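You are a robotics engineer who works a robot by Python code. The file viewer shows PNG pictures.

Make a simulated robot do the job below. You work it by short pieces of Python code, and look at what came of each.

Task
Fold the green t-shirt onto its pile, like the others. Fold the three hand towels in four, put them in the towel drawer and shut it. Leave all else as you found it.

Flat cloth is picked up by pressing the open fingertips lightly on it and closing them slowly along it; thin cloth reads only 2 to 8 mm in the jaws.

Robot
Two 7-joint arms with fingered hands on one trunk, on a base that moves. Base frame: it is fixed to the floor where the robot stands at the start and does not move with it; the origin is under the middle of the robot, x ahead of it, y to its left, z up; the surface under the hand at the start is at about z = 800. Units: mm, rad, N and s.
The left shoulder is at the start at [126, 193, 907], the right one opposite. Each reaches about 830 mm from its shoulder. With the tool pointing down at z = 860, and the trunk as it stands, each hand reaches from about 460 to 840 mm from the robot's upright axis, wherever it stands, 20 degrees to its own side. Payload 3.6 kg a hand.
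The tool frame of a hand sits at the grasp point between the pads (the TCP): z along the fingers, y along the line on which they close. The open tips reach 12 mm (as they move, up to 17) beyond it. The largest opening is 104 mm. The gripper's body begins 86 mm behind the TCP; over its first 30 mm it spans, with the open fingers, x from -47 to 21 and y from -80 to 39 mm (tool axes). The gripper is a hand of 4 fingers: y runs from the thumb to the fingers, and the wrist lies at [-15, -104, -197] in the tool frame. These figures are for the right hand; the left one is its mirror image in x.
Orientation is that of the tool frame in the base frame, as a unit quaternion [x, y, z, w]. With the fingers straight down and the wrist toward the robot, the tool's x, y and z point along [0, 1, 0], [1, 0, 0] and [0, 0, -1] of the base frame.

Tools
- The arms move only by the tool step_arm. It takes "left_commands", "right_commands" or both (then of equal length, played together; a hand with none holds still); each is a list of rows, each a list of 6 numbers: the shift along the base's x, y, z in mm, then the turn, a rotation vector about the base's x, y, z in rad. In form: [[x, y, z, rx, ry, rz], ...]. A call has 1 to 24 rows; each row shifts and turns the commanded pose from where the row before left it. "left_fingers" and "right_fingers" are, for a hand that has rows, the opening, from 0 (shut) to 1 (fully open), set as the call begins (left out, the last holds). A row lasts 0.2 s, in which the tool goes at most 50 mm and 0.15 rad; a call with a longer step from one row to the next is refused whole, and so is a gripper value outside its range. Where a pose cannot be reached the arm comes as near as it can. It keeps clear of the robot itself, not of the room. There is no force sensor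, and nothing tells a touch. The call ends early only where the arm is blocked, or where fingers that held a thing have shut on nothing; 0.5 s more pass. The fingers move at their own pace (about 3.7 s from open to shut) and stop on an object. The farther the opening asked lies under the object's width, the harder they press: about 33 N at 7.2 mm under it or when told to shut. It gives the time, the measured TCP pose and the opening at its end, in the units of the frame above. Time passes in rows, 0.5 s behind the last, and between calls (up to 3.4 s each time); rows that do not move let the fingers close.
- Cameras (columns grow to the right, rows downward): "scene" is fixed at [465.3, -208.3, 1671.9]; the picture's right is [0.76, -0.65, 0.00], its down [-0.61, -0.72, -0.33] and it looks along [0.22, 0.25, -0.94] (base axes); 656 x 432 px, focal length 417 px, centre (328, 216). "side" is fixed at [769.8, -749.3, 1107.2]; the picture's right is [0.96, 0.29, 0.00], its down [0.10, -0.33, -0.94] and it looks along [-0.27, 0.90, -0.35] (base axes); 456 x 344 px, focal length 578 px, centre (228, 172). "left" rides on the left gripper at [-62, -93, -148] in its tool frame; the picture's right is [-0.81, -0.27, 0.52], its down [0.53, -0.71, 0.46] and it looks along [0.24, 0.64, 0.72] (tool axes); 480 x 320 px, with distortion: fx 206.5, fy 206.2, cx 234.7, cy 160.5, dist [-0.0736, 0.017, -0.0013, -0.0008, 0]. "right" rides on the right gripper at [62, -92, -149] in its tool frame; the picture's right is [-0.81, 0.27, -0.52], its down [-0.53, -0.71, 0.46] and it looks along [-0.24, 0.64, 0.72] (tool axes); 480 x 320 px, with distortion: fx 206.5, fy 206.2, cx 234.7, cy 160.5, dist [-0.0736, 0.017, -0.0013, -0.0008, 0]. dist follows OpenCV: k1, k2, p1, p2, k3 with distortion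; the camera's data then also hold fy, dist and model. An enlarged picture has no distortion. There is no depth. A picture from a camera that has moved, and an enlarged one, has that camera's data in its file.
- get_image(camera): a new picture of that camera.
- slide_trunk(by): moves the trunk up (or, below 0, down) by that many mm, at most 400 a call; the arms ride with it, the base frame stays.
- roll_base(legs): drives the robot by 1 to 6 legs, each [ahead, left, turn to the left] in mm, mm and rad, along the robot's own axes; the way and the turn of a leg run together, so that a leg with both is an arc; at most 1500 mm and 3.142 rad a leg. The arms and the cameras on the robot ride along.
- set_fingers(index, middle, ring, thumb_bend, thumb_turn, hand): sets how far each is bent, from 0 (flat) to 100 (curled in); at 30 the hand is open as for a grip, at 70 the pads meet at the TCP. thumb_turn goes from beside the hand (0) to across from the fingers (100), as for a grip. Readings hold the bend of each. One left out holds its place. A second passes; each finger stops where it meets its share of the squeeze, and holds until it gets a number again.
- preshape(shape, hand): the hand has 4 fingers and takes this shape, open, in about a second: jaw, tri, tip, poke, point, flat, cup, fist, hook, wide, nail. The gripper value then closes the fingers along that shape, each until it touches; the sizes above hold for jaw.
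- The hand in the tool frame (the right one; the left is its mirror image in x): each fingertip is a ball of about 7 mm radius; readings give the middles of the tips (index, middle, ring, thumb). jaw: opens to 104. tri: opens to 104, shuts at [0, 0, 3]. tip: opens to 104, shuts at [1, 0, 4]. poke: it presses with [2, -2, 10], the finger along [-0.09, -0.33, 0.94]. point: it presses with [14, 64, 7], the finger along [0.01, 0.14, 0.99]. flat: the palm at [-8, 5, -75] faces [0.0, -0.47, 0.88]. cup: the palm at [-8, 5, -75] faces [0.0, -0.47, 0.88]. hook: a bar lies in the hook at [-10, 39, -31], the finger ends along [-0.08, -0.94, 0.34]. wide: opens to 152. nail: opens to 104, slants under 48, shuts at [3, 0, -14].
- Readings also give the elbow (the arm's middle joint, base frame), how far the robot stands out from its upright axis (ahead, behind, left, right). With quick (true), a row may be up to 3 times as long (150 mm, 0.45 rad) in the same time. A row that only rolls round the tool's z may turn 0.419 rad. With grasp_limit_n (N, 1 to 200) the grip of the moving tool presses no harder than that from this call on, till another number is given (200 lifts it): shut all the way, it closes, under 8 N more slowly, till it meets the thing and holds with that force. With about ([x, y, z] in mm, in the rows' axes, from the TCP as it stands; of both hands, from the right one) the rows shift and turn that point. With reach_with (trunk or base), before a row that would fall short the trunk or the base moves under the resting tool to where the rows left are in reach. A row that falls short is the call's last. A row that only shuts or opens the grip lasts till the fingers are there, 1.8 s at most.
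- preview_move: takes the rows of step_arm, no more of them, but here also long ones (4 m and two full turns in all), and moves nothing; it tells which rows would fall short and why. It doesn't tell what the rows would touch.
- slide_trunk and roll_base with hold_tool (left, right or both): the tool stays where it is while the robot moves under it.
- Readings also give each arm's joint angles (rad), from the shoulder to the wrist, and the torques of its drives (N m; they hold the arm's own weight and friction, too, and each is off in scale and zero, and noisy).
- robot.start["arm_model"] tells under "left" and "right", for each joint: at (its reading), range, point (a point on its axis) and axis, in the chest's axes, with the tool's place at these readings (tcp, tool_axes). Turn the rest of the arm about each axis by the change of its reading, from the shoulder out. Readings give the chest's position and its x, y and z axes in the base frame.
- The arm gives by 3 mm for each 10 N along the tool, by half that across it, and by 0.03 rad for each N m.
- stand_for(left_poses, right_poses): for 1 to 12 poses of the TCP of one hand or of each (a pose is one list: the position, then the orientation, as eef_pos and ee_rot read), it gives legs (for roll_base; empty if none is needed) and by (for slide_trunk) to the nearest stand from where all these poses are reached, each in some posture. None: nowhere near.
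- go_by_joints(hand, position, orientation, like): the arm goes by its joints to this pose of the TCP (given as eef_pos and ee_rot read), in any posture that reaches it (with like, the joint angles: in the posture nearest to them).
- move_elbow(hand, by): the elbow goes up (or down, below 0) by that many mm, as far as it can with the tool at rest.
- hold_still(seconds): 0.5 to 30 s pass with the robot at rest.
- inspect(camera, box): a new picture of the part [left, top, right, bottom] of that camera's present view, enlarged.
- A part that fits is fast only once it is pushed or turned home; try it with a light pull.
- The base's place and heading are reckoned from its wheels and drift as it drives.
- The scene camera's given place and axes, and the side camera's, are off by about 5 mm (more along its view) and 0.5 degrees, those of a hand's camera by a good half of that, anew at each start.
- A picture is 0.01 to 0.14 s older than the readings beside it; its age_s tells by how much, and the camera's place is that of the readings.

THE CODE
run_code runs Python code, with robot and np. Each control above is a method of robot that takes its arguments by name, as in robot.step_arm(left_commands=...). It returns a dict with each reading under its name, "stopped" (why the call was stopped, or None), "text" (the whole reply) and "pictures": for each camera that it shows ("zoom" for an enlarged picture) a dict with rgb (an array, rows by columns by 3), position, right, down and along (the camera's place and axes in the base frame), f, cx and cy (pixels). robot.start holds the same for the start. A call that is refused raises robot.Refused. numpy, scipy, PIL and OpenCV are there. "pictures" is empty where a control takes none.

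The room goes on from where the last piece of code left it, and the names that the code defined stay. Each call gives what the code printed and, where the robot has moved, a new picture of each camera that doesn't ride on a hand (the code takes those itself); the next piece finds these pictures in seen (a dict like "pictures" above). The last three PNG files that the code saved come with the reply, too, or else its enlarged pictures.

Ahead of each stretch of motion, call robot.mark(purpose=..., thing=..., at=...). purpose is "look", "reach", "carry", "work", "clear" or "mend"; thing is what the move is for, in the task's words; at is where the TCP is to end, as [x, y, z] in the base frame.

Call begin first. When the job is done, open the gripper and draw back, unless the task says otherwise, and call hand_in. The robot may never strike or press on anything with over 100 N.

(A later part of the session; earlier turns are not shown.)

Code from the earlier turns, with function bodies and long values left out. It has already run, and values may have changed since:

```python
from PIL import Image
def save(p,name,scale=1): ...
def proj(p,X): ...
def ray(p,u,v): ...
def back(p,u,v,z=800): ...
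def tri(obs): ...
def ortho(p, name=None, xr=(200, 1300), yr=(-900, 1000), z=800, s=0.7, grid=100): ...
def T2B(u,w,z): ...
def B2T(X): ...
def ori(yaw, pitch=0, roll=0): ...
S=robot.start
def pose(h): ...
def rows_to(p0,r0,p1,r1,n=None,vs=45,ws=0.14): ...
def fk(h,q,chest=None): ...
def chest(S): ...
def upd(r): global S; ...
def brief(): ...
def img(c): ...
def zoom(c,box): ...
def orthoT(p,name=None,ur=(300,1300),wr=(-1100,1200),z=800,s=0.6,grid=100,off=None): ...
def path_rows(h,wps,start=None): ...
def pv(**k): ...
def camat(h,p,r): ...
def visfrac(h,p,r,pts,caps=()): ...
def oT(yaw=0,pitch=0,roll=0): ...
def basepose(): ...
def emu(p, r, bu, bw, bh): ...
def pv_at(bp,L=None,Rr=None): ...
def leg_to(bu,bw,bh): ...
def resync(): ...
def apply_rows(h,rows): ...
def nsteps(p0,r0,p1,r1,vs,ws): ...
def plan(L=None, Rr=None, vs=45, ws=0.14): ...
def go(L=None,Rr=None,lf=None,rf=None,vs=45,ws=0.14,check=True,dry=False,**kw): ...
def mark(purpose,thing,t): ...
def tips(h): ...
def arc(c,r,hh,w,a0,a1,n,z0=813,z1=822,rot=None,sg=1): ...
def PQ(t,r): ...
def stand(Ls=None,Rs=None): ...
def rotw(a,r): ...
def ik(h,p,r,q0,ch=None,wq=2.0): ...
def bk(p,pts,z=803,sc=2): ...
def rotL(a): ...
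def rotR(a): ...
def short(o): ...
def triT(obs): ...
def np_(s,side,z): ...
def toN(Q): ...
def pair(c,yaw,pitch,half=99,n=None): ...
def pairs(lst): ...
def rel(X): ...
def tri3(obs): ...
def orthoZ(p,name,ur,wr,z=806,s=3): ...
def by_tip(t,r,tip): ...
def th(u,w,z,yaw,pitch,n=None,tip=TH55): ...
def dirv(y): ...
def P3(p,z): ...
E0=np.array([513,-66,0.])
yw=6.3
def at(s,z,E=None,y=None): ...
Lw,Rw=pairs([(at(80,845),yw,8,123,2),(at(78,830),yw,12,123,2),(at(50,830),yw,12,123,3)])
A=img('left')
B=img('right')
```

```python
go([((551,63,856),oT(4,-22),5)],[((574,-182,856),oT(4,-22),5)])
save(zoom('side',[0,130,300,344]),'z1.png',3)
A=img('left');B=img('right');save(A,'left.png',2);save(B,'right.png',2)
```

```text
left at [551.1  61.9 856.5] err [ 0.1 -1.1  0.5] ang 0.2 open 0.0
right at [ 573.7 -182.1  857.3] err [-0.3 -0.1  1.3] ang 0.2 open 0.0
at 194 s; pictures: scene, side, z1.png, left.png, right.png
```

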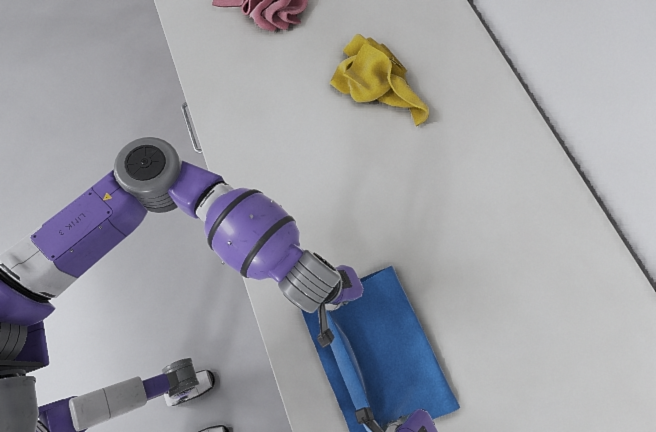

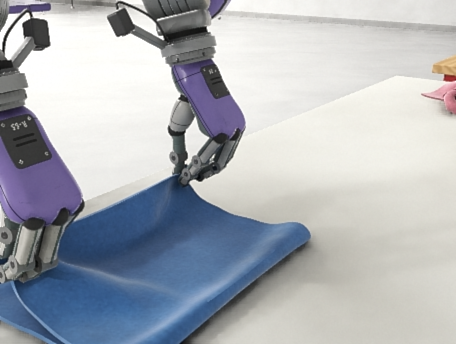

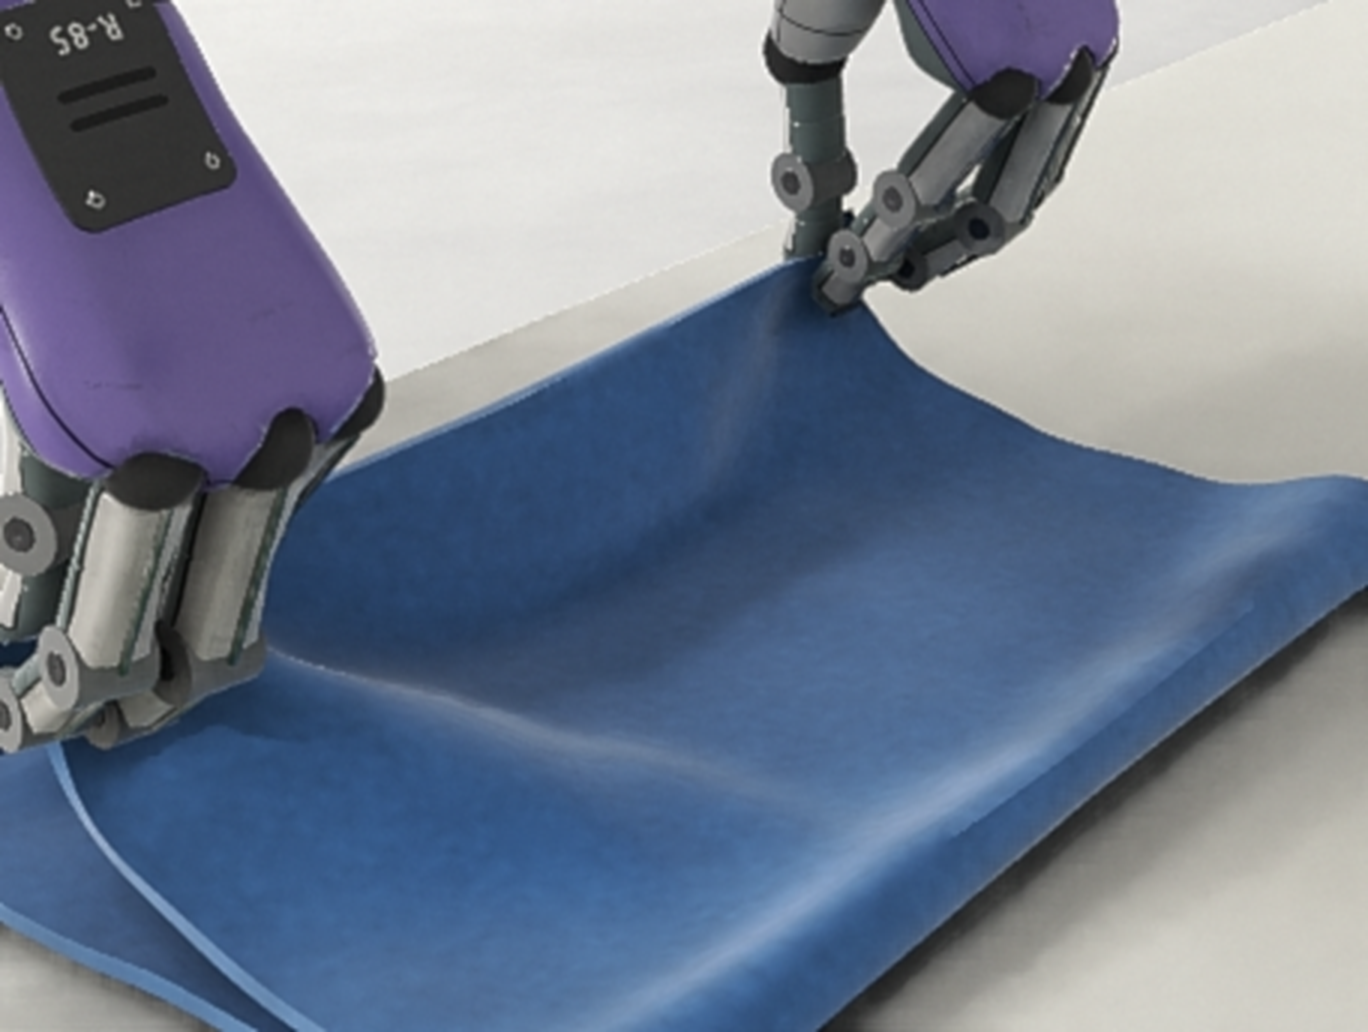

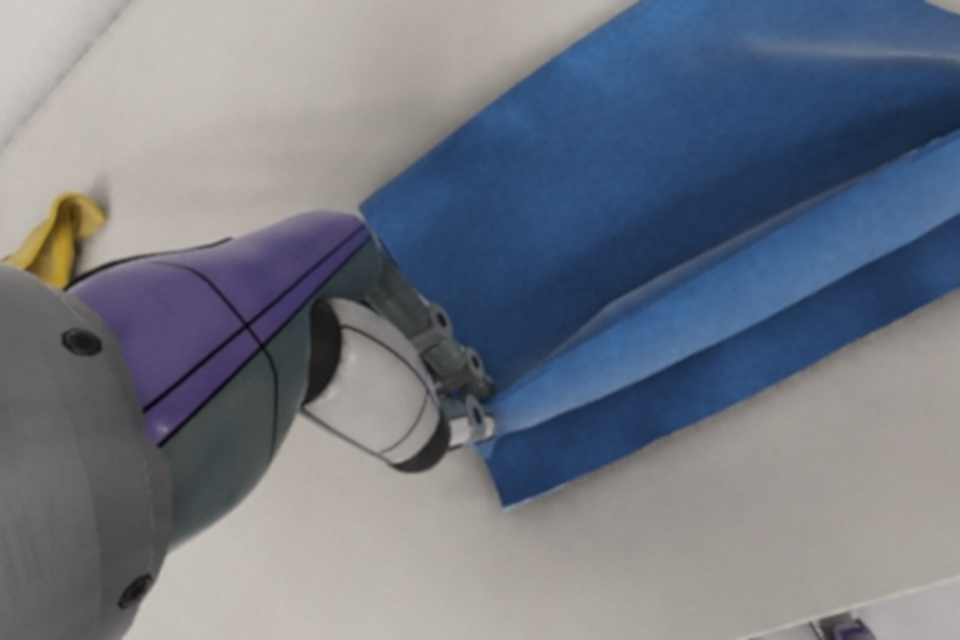

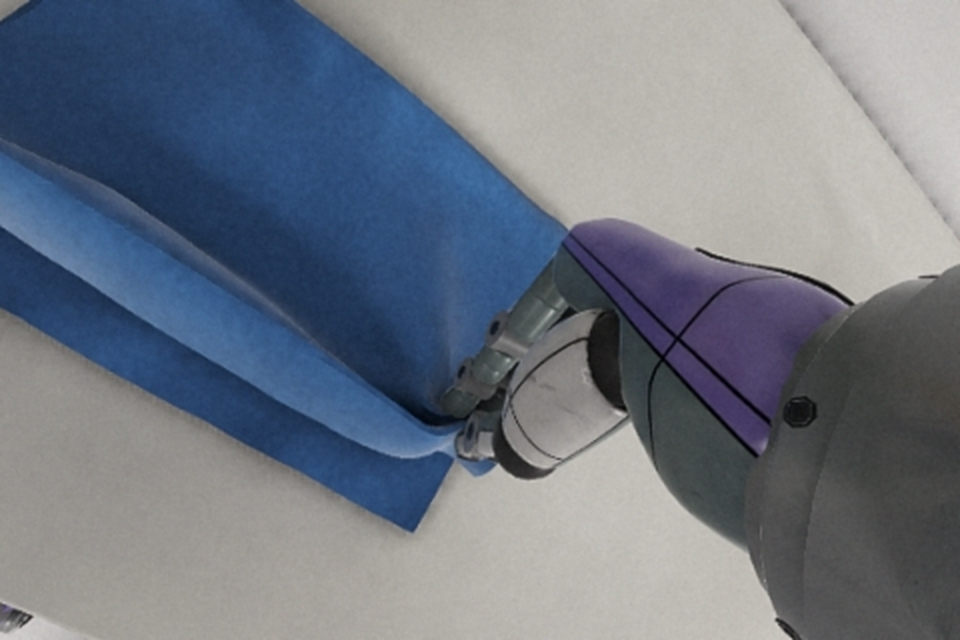

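```python
go([((555,64,836),oT(4,-24),3)],[((577,-182,836),oT(4,-24),3)])
mark('clear','blue hand towel',(540,-200,910))
go([((555,64,836),None,1),((540,63,846),oT(4,-18),6),((535,75,915),oT(0,-5),3)],[((577,-182,836),None,1),((562,-183,846),oT(4,-18),6),((545,-195,915),oT(0,-5),3)],lf=0.5,rf=0.5)
A=img('left');B=img('right');save(A,'left.png',2);save(B,'right.png',2)
orthoT(img('scene'),'o1.png',ur=(400,850),wr=(-250,200),s=2,grid=50,z=808)
```

```text
left at [555.8  63.3 835.5] err [ 0.8 -0.7 -0.5] ang 0.2 open 0.0
right at [ 577.1 -182.   836.3] err [ 0.1 -0.   0.3] ang 0.3 open 0.0
left at [535.6  74.6 915.6] err [ 0.6 -0.4  0.6] ang 0.1 open 52.0
right at [ 544.4 -194.7  916.5] err [-0.6  0.3  1.5] ang 0.2 open 52.2
at 199 s; pictures: scene, side, left.png, right.png, o1.png
```

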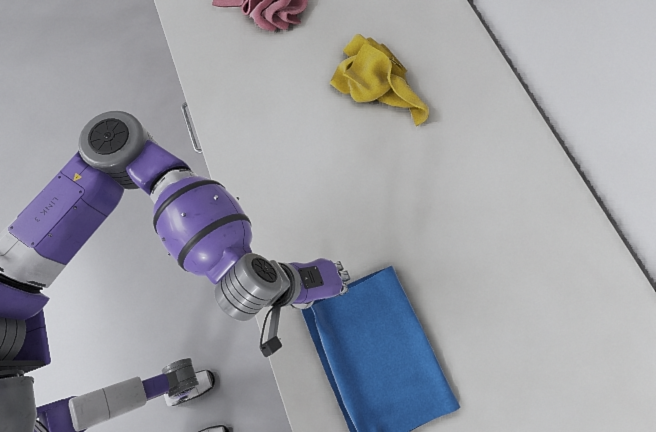

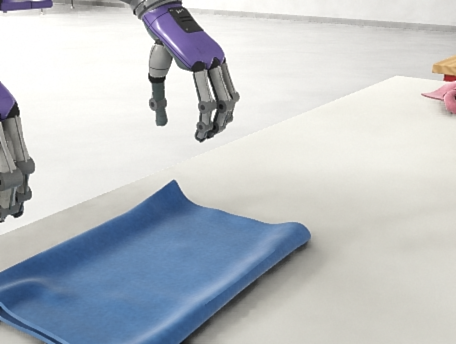

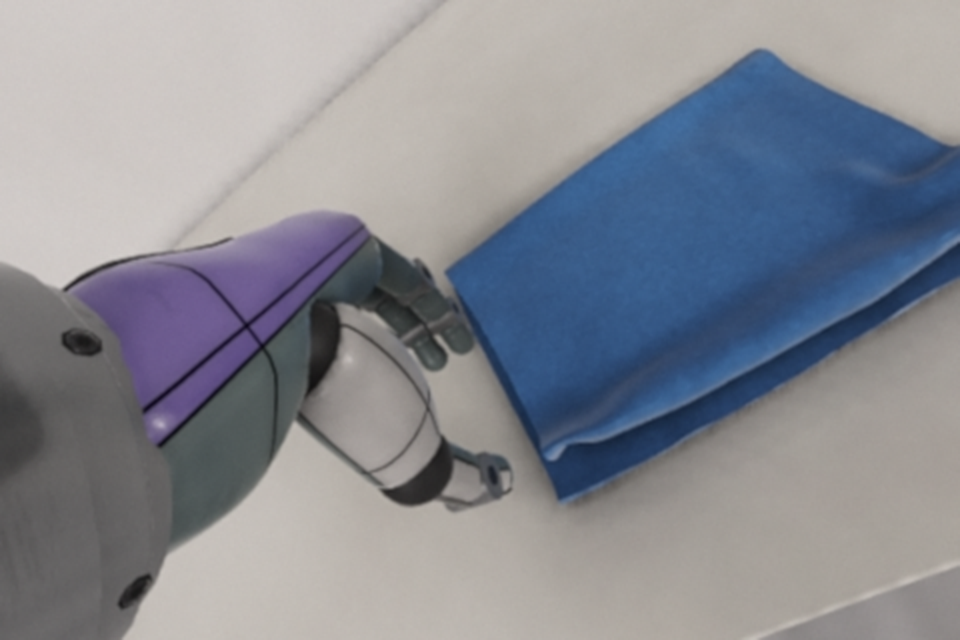

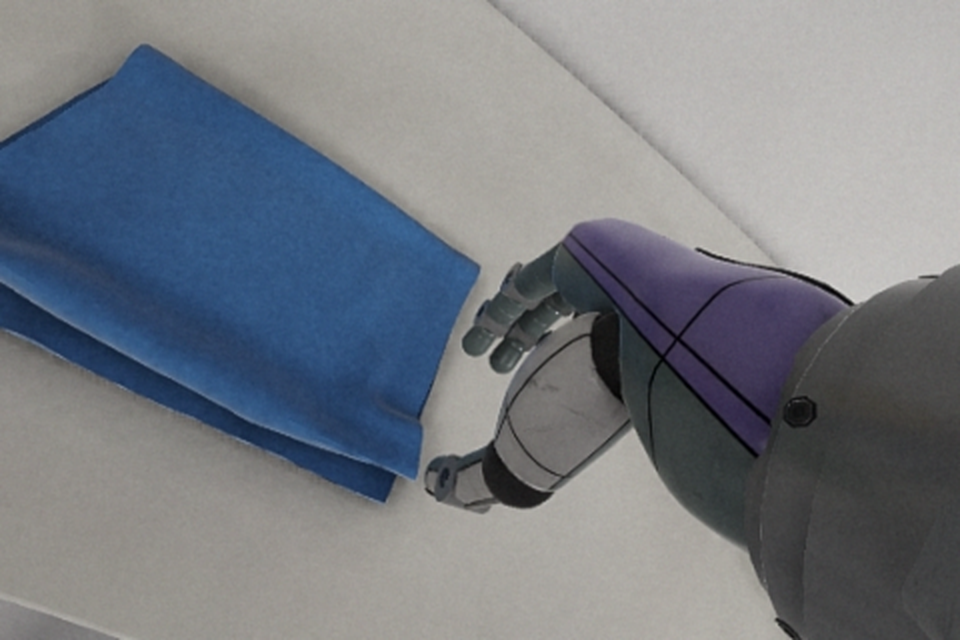

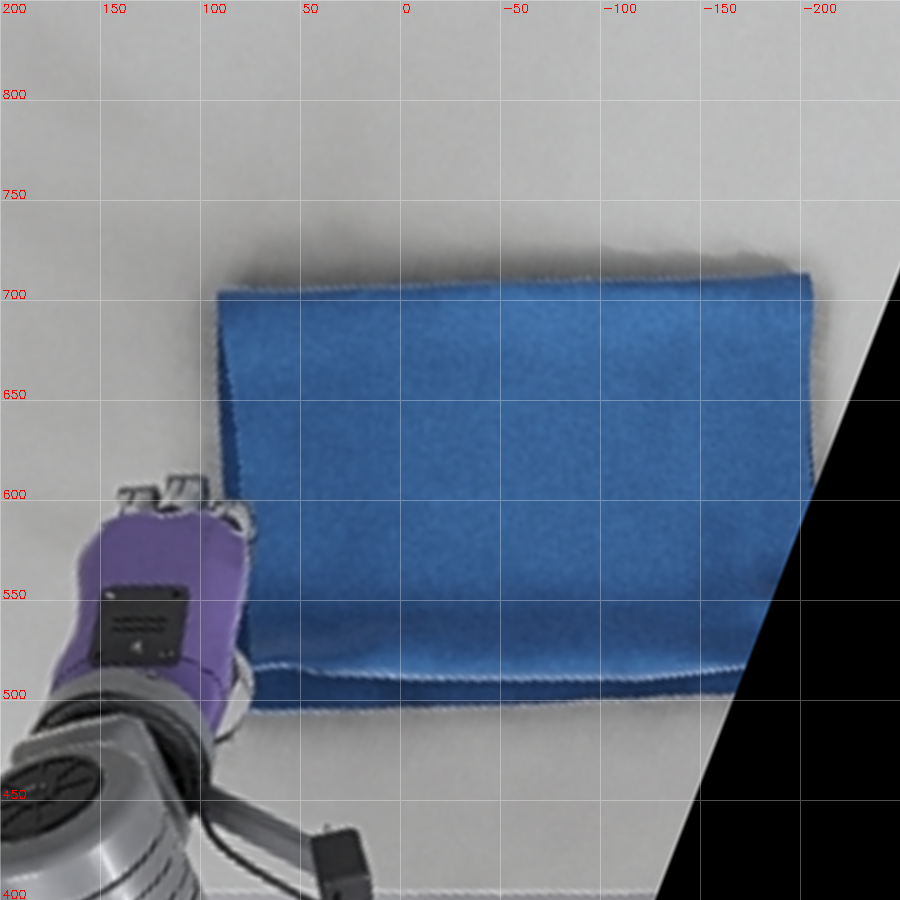

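```python
save(zoom('side',[0,150,330,344]),'z1.png',3)
save(zoom('left',[240,150,400,270]),'z2.png',2)
a=orthoT(A,None,ur=(460,760),wr=(-260,140),s=1.7,grid=50,z=810);b=orthoT(B,None,ur=(460,760),wr=(-260,140),s=1.7,grid=50,z=810)
Image.fromarray(np.hstack([a,b])).save('o1.png')
print('BL',bk(A,[(560,499)],804),'BR',bk(B,[(384,501)],804),'noseL',triT([(A,446,271),(B,143,45)]),'noseR',triT([(A,765,49),(B,480,267)]))
print('topL',tri3([(A,551,456,2),(seen['side'],175,179,1)]), 'topR',bk(B,[(416,478)],808))
```

```text
BL [[501.1  87.2 804. ]] BR [[ 510.6 -211.8  804. ]] noseL (array([696.9,  91.8, 824. ]), array([1.3, 1.3])) noseR (array([ 705.7, -201.1,  820. ]), array([1.9, 1.9]))
topL (array([514.2,  67.8, 842.8]), array([3.9, 3.9])) topR [[ 531.3 -224.2  808. ]]
at 199 s; pictures: z1.png, z2.png, o1.png
```

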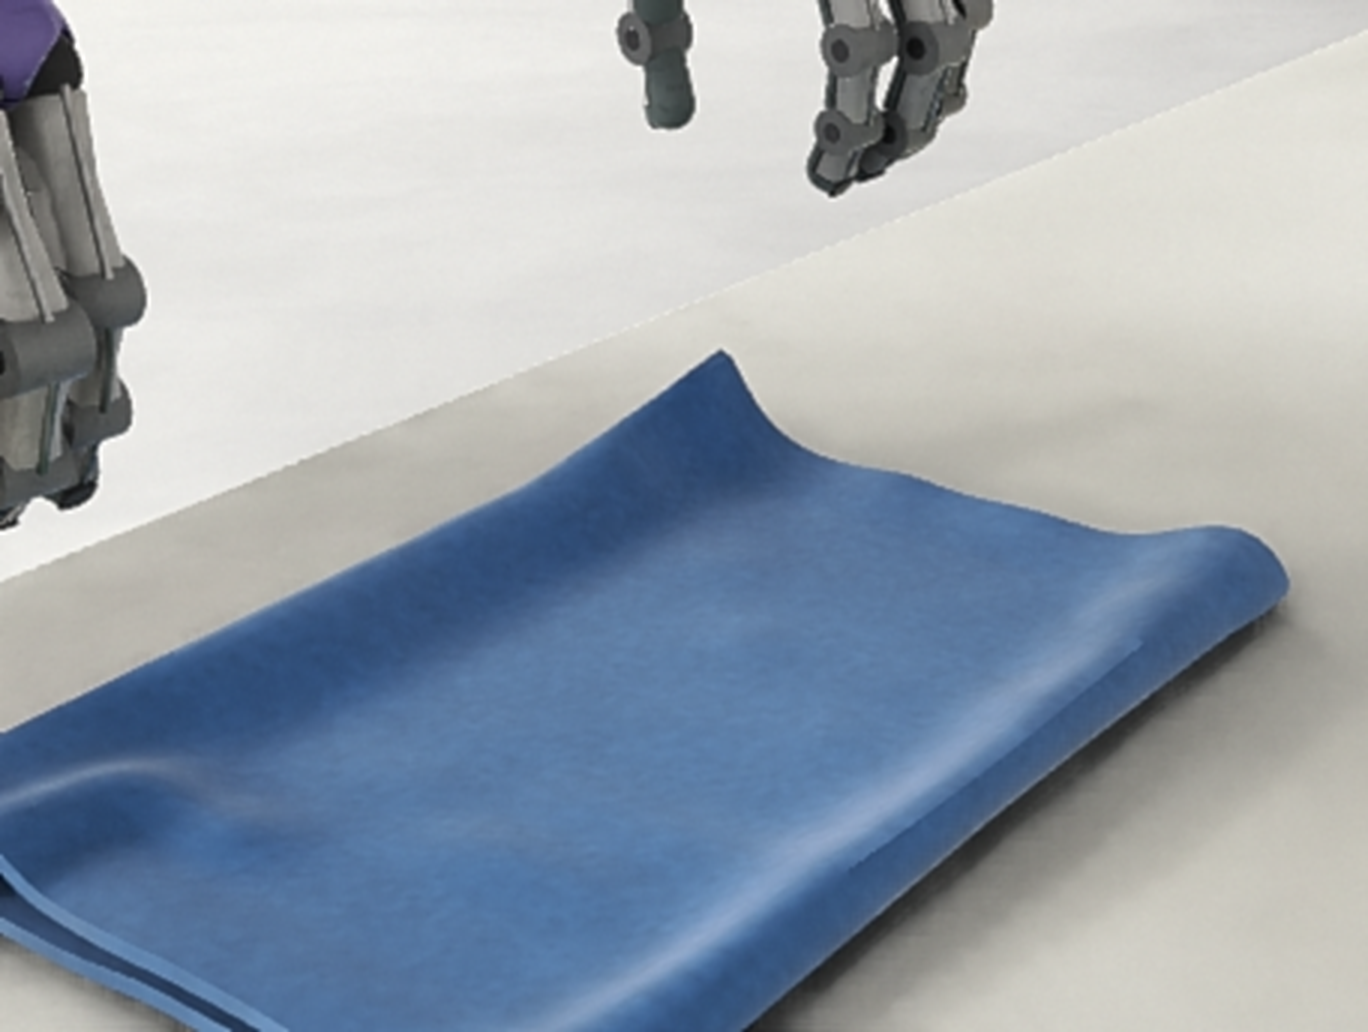

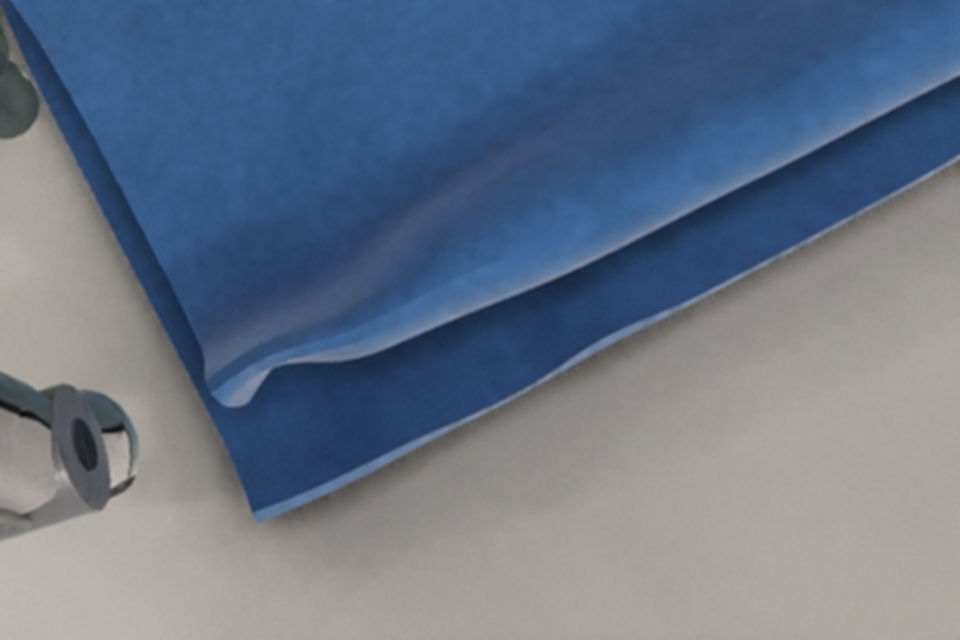

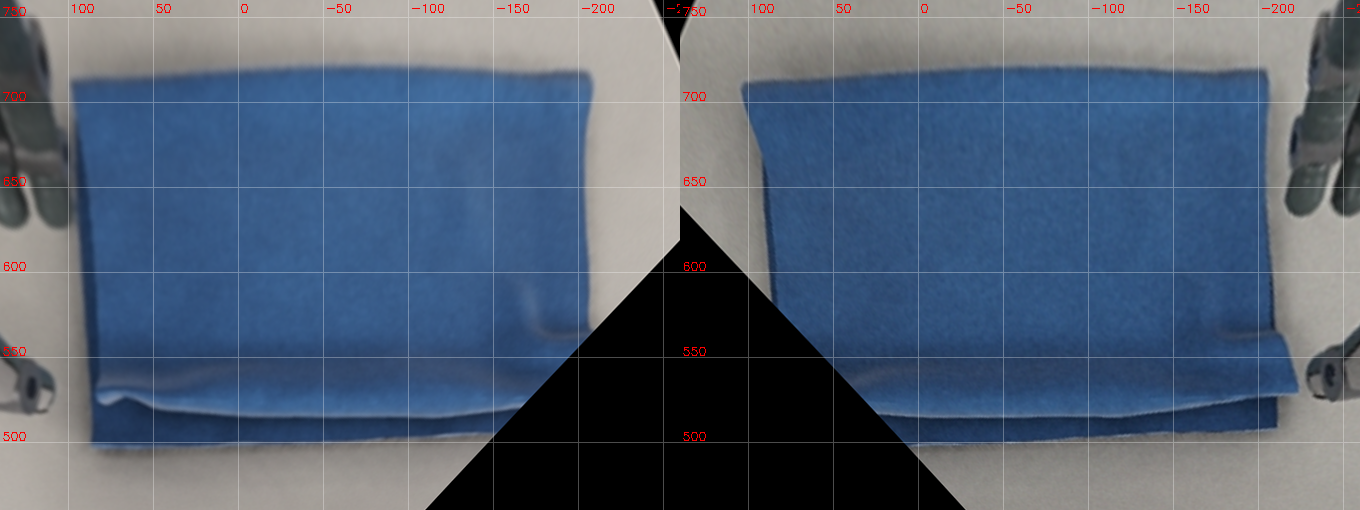

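```python
mark('mend','blue hand towel',(527,-185,823))
go([((503,58,860),oT(2,0)),((503,58,823),None,3)],[((510,-186,860),oT(2,0)),((510,-186,822),None,3)])
go([((523,58,823),None,9),((523,58,823),None,3)],[((530,-186,822),None,9),((530,-186,822),None,3)],lf=0,rf=0)
go([((540,59,880),None,3)],[((547,-185,880),None,3)])
print(S['left_fingertips'],S['right_fingertips'])
A=img('left');B=img('right');save(A,'left.png',2);save(B,'right.png',2)
```

```text
left at [503.3  57.1 823.1] err [ 0.3 -0.9  0.1] ang 0.2 open 52.0
right at [ 509.8 -185.8  823.1] err [-0.2  0.2  1.1] ang 0.2 open 52.2
left at [522.8  57.5 823.9] err [-0.2 -0.5  0.9] ang 0.2 open 0.0
right at [ 529.  -185.2  823.2] err [-1.   0.8  1.2] ang 0.0 open 0.0
left at [540.1  58.8 880.2] err [ 0.1 -0.2  0.2] ang 0.4 open 0.0
right at [ 546.7 -184.5  880.6] err [-0.3  0.5  0.6] ang 0.0 open 0.0
[[-7.0, 1.4, 3.9], [11.3, 2.3, 3.8], [28.0, -1.1, 0.3], [-0.2, -9.5, 4.5]] [[7.5, 1.9, 4.1], [-11.7, 0.7, 4.2], [-27.8, 0.0, 0.7], [-0.4, -9.0, 3.9]]
at 204 s; pictures: scene, side, left.png, right.png
```

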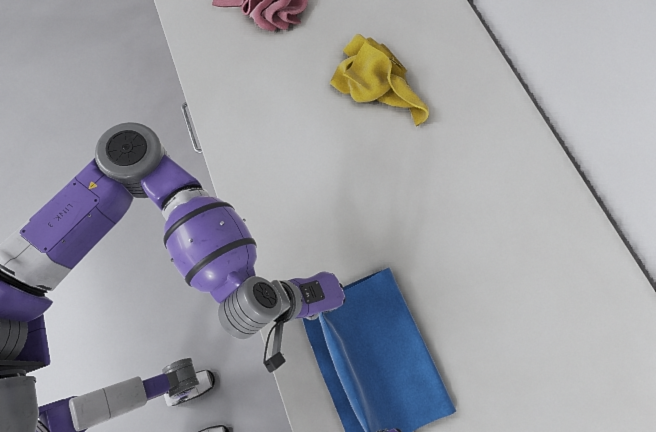

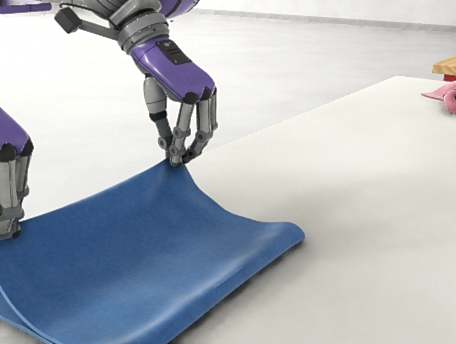

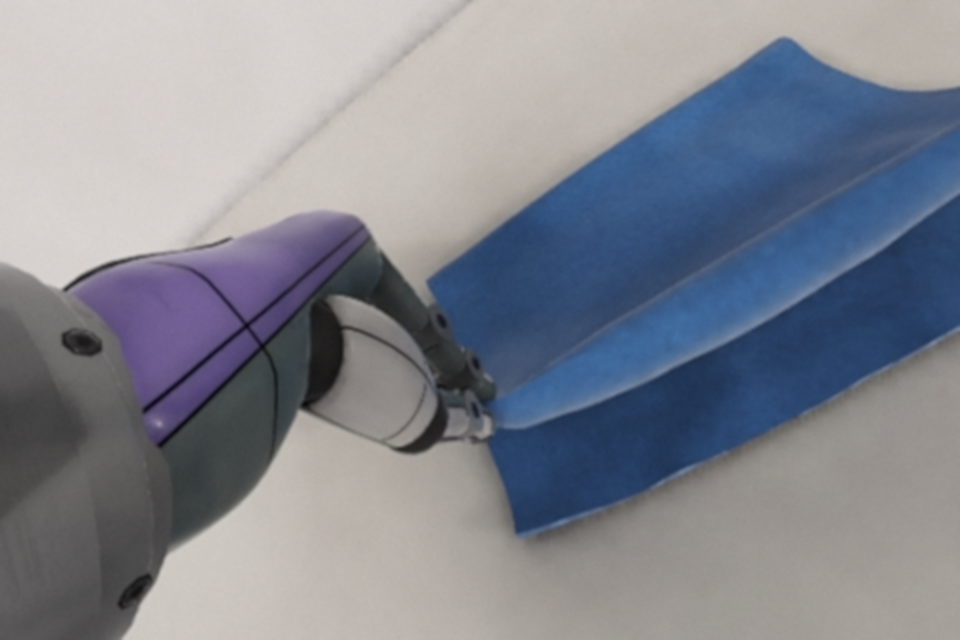

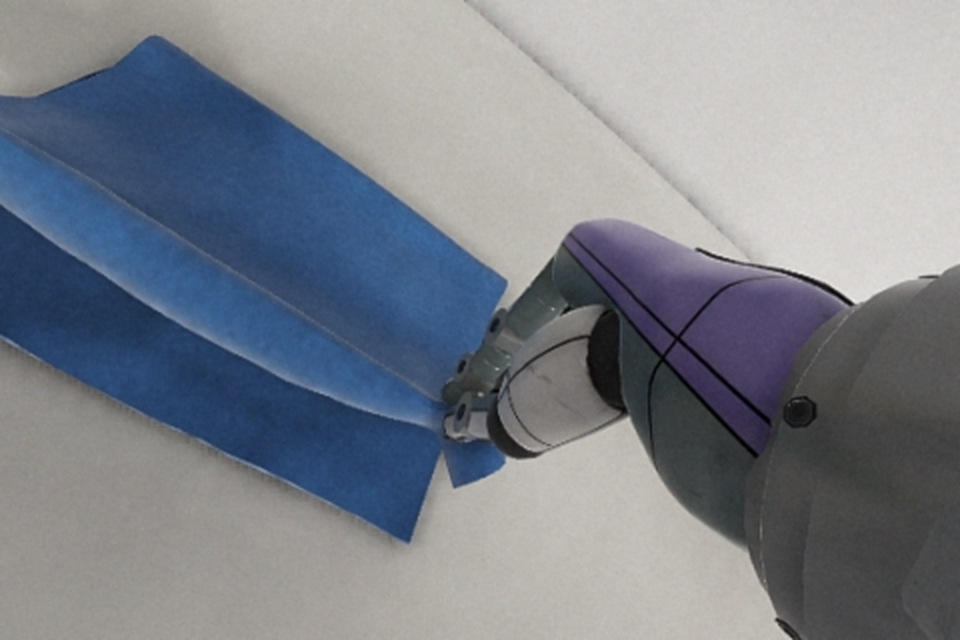

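```python
brief()
p=img('scene'); save(p,'sc.png',2)
p2=img('side'); save(p2,'sd.png',2)
A=img('left'); save(A,'l.png',2)
```

```text
left T [540.1  58.8 880.2] B [529.0, -123.9, 880.2] open 0.0 q [ 2.09  0.71 -1.62  2.05  0.87 -1.41  1.44] elb [ 342.  343. 1096.]
right T [ 546.7 -184.5  880.6] B [454.4, -355.6, 880.6] open 0.0 q [ 1.9   0.91 -1.39  2.06  0.86 -1.34  1.14] elb [ 294. -451. 1064.]
base [-2.4, -29.3, -0.345] chest [55.1, -50.8, 1118.9] [0.7972, -0.2846, -0.5325] trunk [-341.0, 195.0] out [580.0, 280.0, 440.0, 490.0] clock 204.4
at 205 s; pictures: sc.png, sd.png, l.png
```

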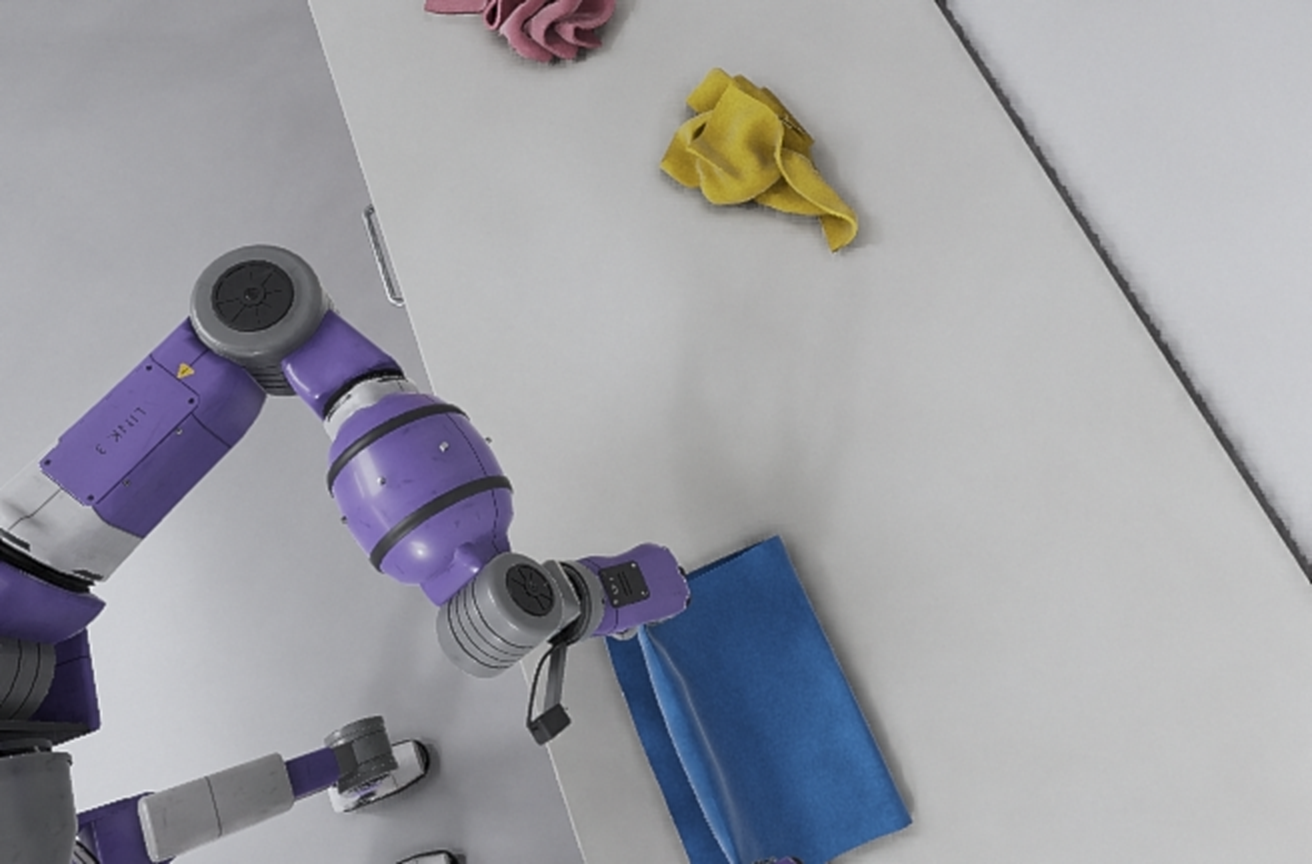

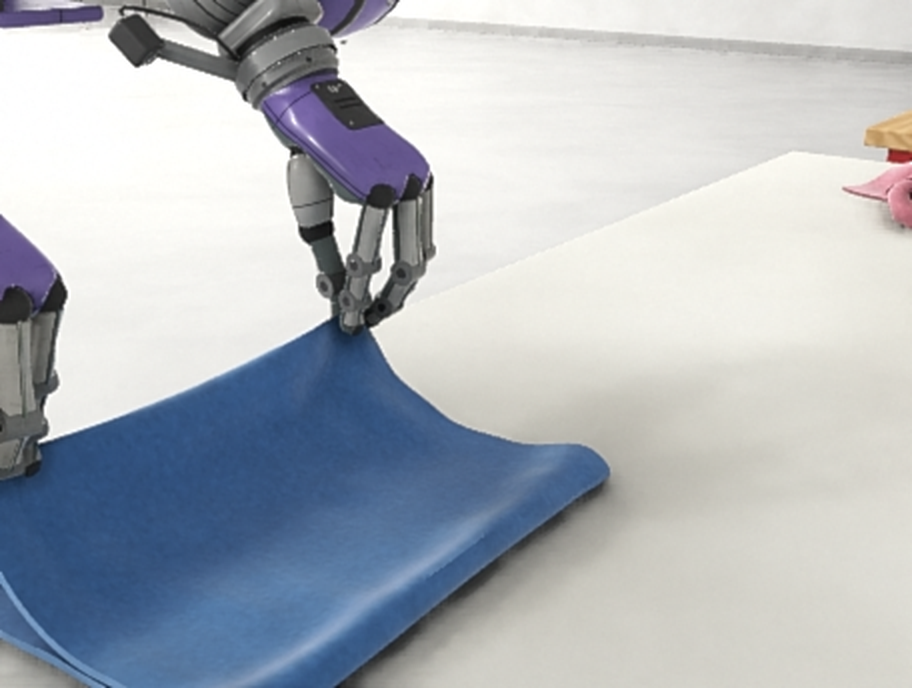

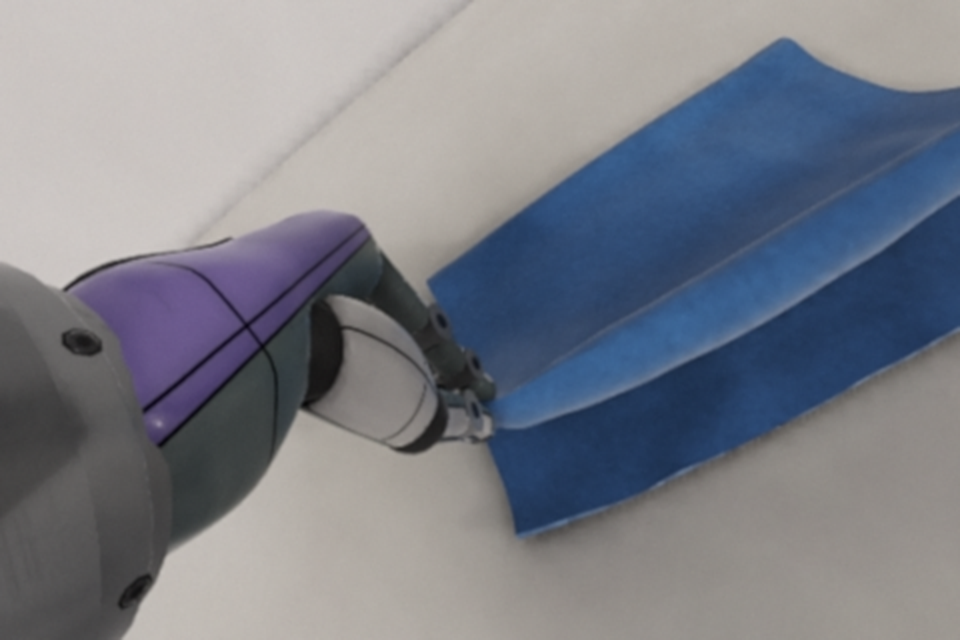

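```python
print(tips('left'),tips('right'))
```

```text
[[541.72725029  51.90504623 876.27809129]
 [542.02023222  70.22463302 876.40809749]
 [538.08943219  86.79650104 879.96084308]
 [530.60420658  58.34059556 875.75693529]] [[ 548.35477331 -176.91439242  876.5       ]
 [ 547.82353332 -196.14451941  876.4       ]
 [ 547.68413102 -212.25912666  879.9       ]
 [ 537.7362409  -185.18885732  876.7       ]]
at 205 s; pictures: none, as the robot has not moved
```

```python
def cw(u): return -62.5+(u-506)*np.tan(np.radians(2))
path=[((585,cw(585),942),2,4,122,3),((655,cw(655),983),2,10,122,3),((715,cw(715),988),2,15,122,2),((757,cw(757),970),2,17,122,2),((757,cw(757),968),2,17,122,2),
      ((705,cw(705),970),2,12,122,2),((655,cw(655),950),2,3,122,2),((610,cw(610),918),2,-7,122,2),((578,cw(578),892),2,-15,122,2),((565,cw(565),880),2,-20,122,2)]
Lw,Rw=pairs(path)
ok=go(Lw,Rw,dry=True)
if ok:
    mark('work','blue hand towel',(565,-60,880))
    go(Lw,Rw); brief()
    A=img('left'); save(A,'l.png',2); B=img('right'); save(B,'r.png',2)
```

```text
22 ['every row is in reach']
left at [561.   60.7 880.7] err [ 0.3 -0.8  0.7] ang 0.2 open 0.0
right at [ 569.5 -181.8  880.8] err [0.3 0.5 0.8] ang 0.2 open 0.0
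left T [561.   60.7 880.7] B [549.3, -129.1, 880.7] open 0.0 q [ 2.1   0.59 -1.55  1.64  1.28 -1.44  1.11] elb [ 363.  310. 1101.]
right T [ 569.5 -181.8  880.8] B [476.8, -360.7, 880.8] open 0.0 q [ 1.98  0.71 -1.38  1.63  1.23 -1.48  0.86] elb [ 337. -404. 1076.]
base [-2.4, -29.3, -0.345] chest [54.8, -50.7, 1120.6] [0.798, -0.2849, -0.531] trunk [-341.0, 195.0] out [640.0, 280.0, 410.0, 440.0] clock 209.5
at 210 s; pictures: scene, side, l.png, r.png
```

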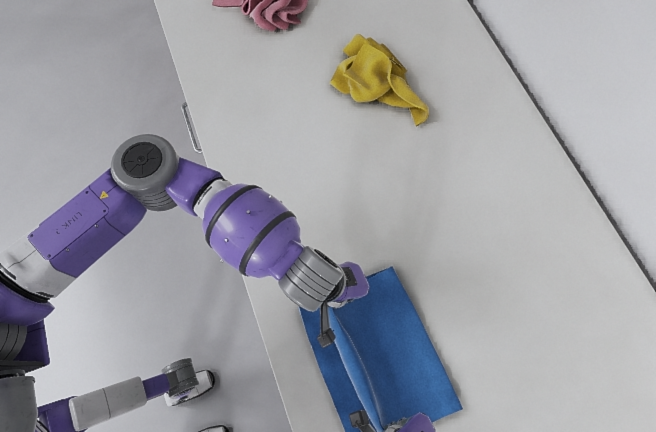

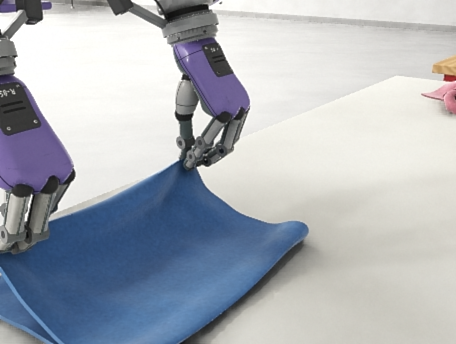

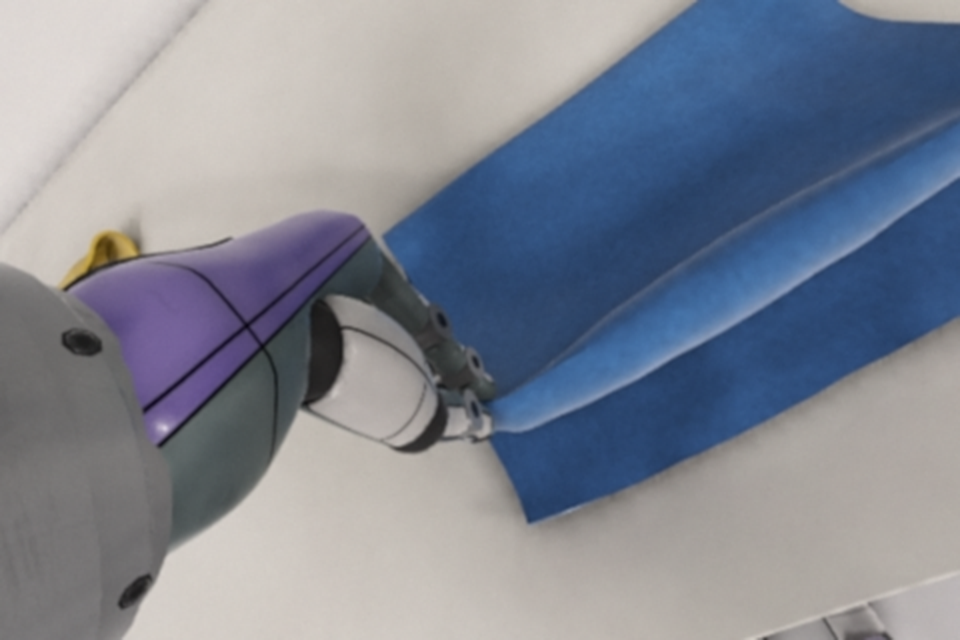

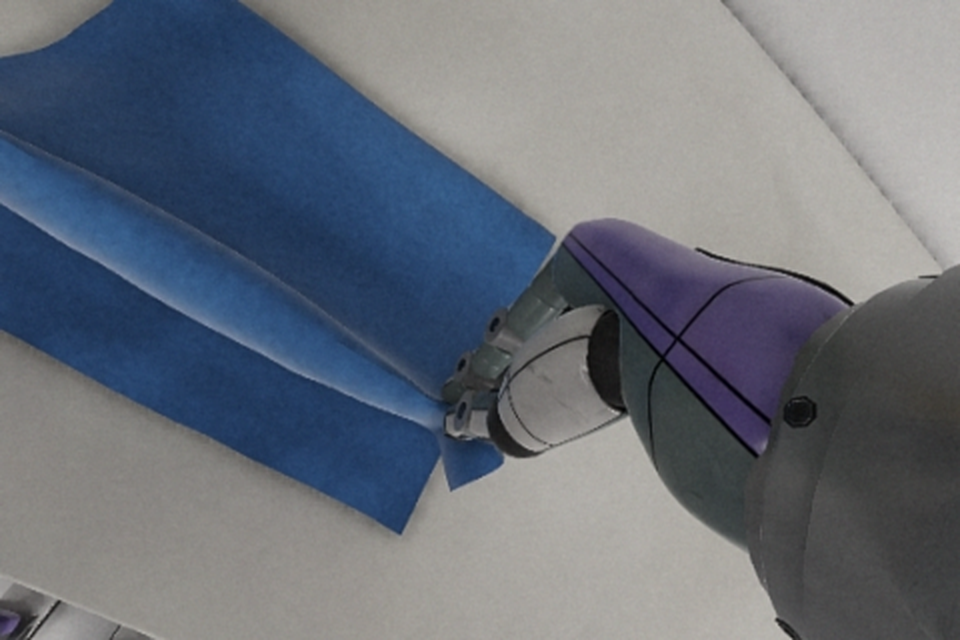

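```python
print('BL',bk(A,[(529,522)],805),'BR',bk(B,[(402,534)],805))
print('noseL',bk(A,[(385,235)],812),'noseR',bk(B,[(556,238)],812))
sc=seen['scene']
print('scene nose',bk(sc,[(391,267),(462,409)],812,sc=1))
z1=zoom('scene',[280,230,500,432]); save(z1,'z.png',1)
z2=zoom('side',[0,130,330,344]); save(z2,'z2.png',1)
```

```text
BL [[496.1  87.8 805. ]] BR [[ 499.2 -213.1  805. ]]
noseL [[713.8  95.4 812. ]] noseR [[ 724.4 -208.5  812. ]]
scene nose [[ 700.8   89.1  812. ]
 [ 714.  -207.2  812. ]]
at 210 s; pictures: z.png, z2.png
```

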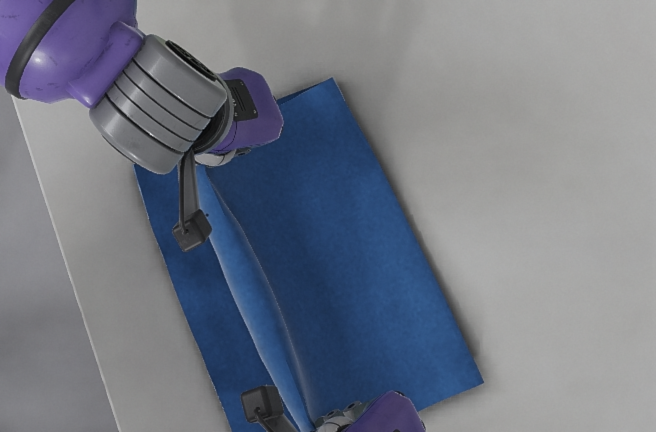

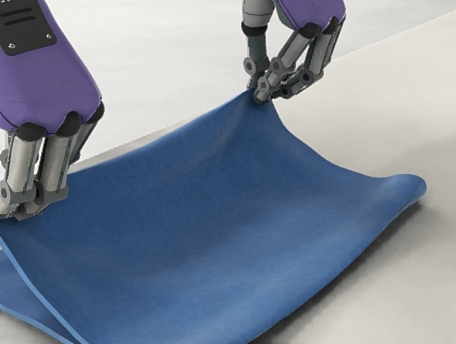

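```python
mark('work','blue hand towel',(556,-61,873))
Lw,Rw=pairs([((556,-61,873),1.5,-22,122,2)]); go(Lw,Rw)
mark('clear','blue hand towel',(560,-61,940))
Lw,Rw=pairs([((556,-61,874),1.5,-22,122,4),((556,-61,895),1.5,-18,122,3),((560,-61,940),1.5,-5,122,3)]); go(Lw,Rw,lf=0.53,rf=0.53)
A=img('left'); save(A,'l.png',2); B=img('right'); save(B,'r.png',2)
```

```text
left at [553.6  61.3 873.3] err [0.8 0.3 0.3] ang 0.2 open 0.0
right at [ 559.9 -182.8  873.7] err [0.7 0.2 0.7] ang 0.3 open 0.0
left at [557.3  60.6 940.6] err [ 0.5 -0.4  0.6] ang 0.3 open 55.0
right at [ 563.1 -181.9  941.1] err [-0.1  1.1  1.1] ang 0.3 open 55.0
at 214 s; pictures: scene, side, l.png, r.png
```

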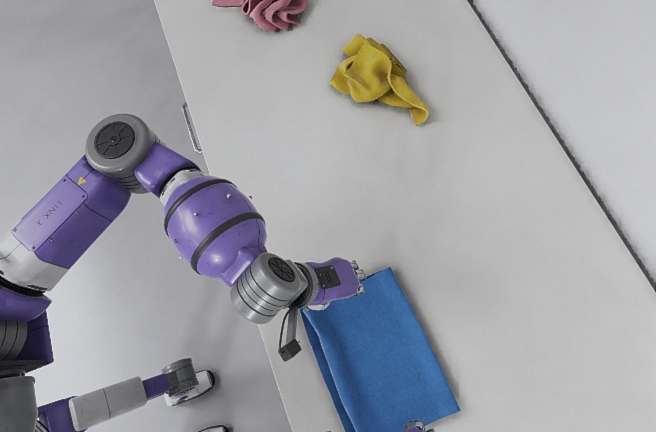

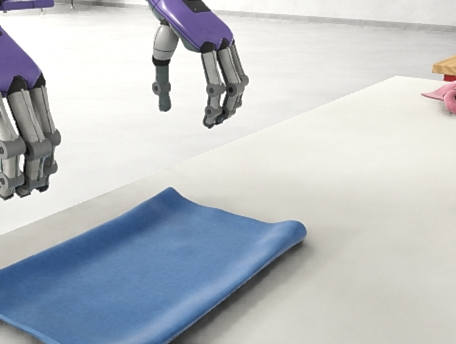

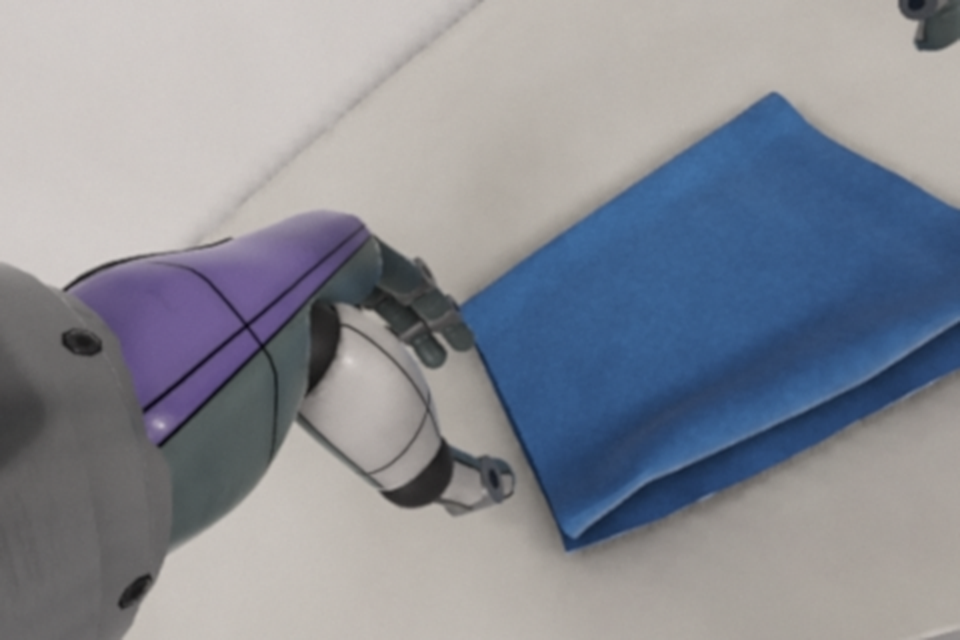

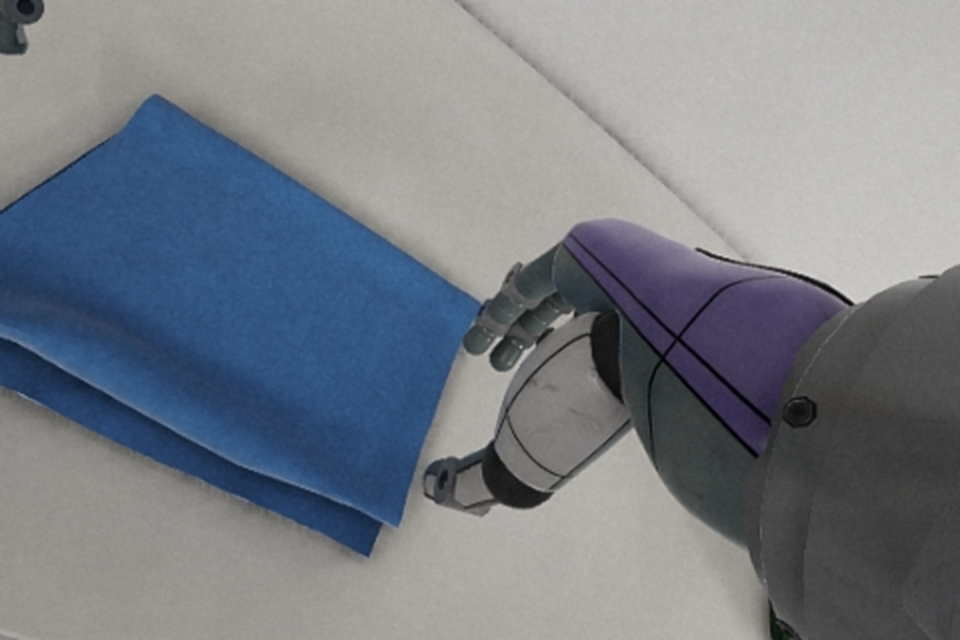

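```python
za=zoom('left',[260,140,480,300]); save(za,'za.png',2)
zb=zoom('right',[0,140,230,300]); save(zb,'zb.png',2)
zs=zoom('side',[0,160,240,344]); save(zs,'zs.png',2)
```

```text
at 214 s; pictures: za.png, zb.png, zs.png
```

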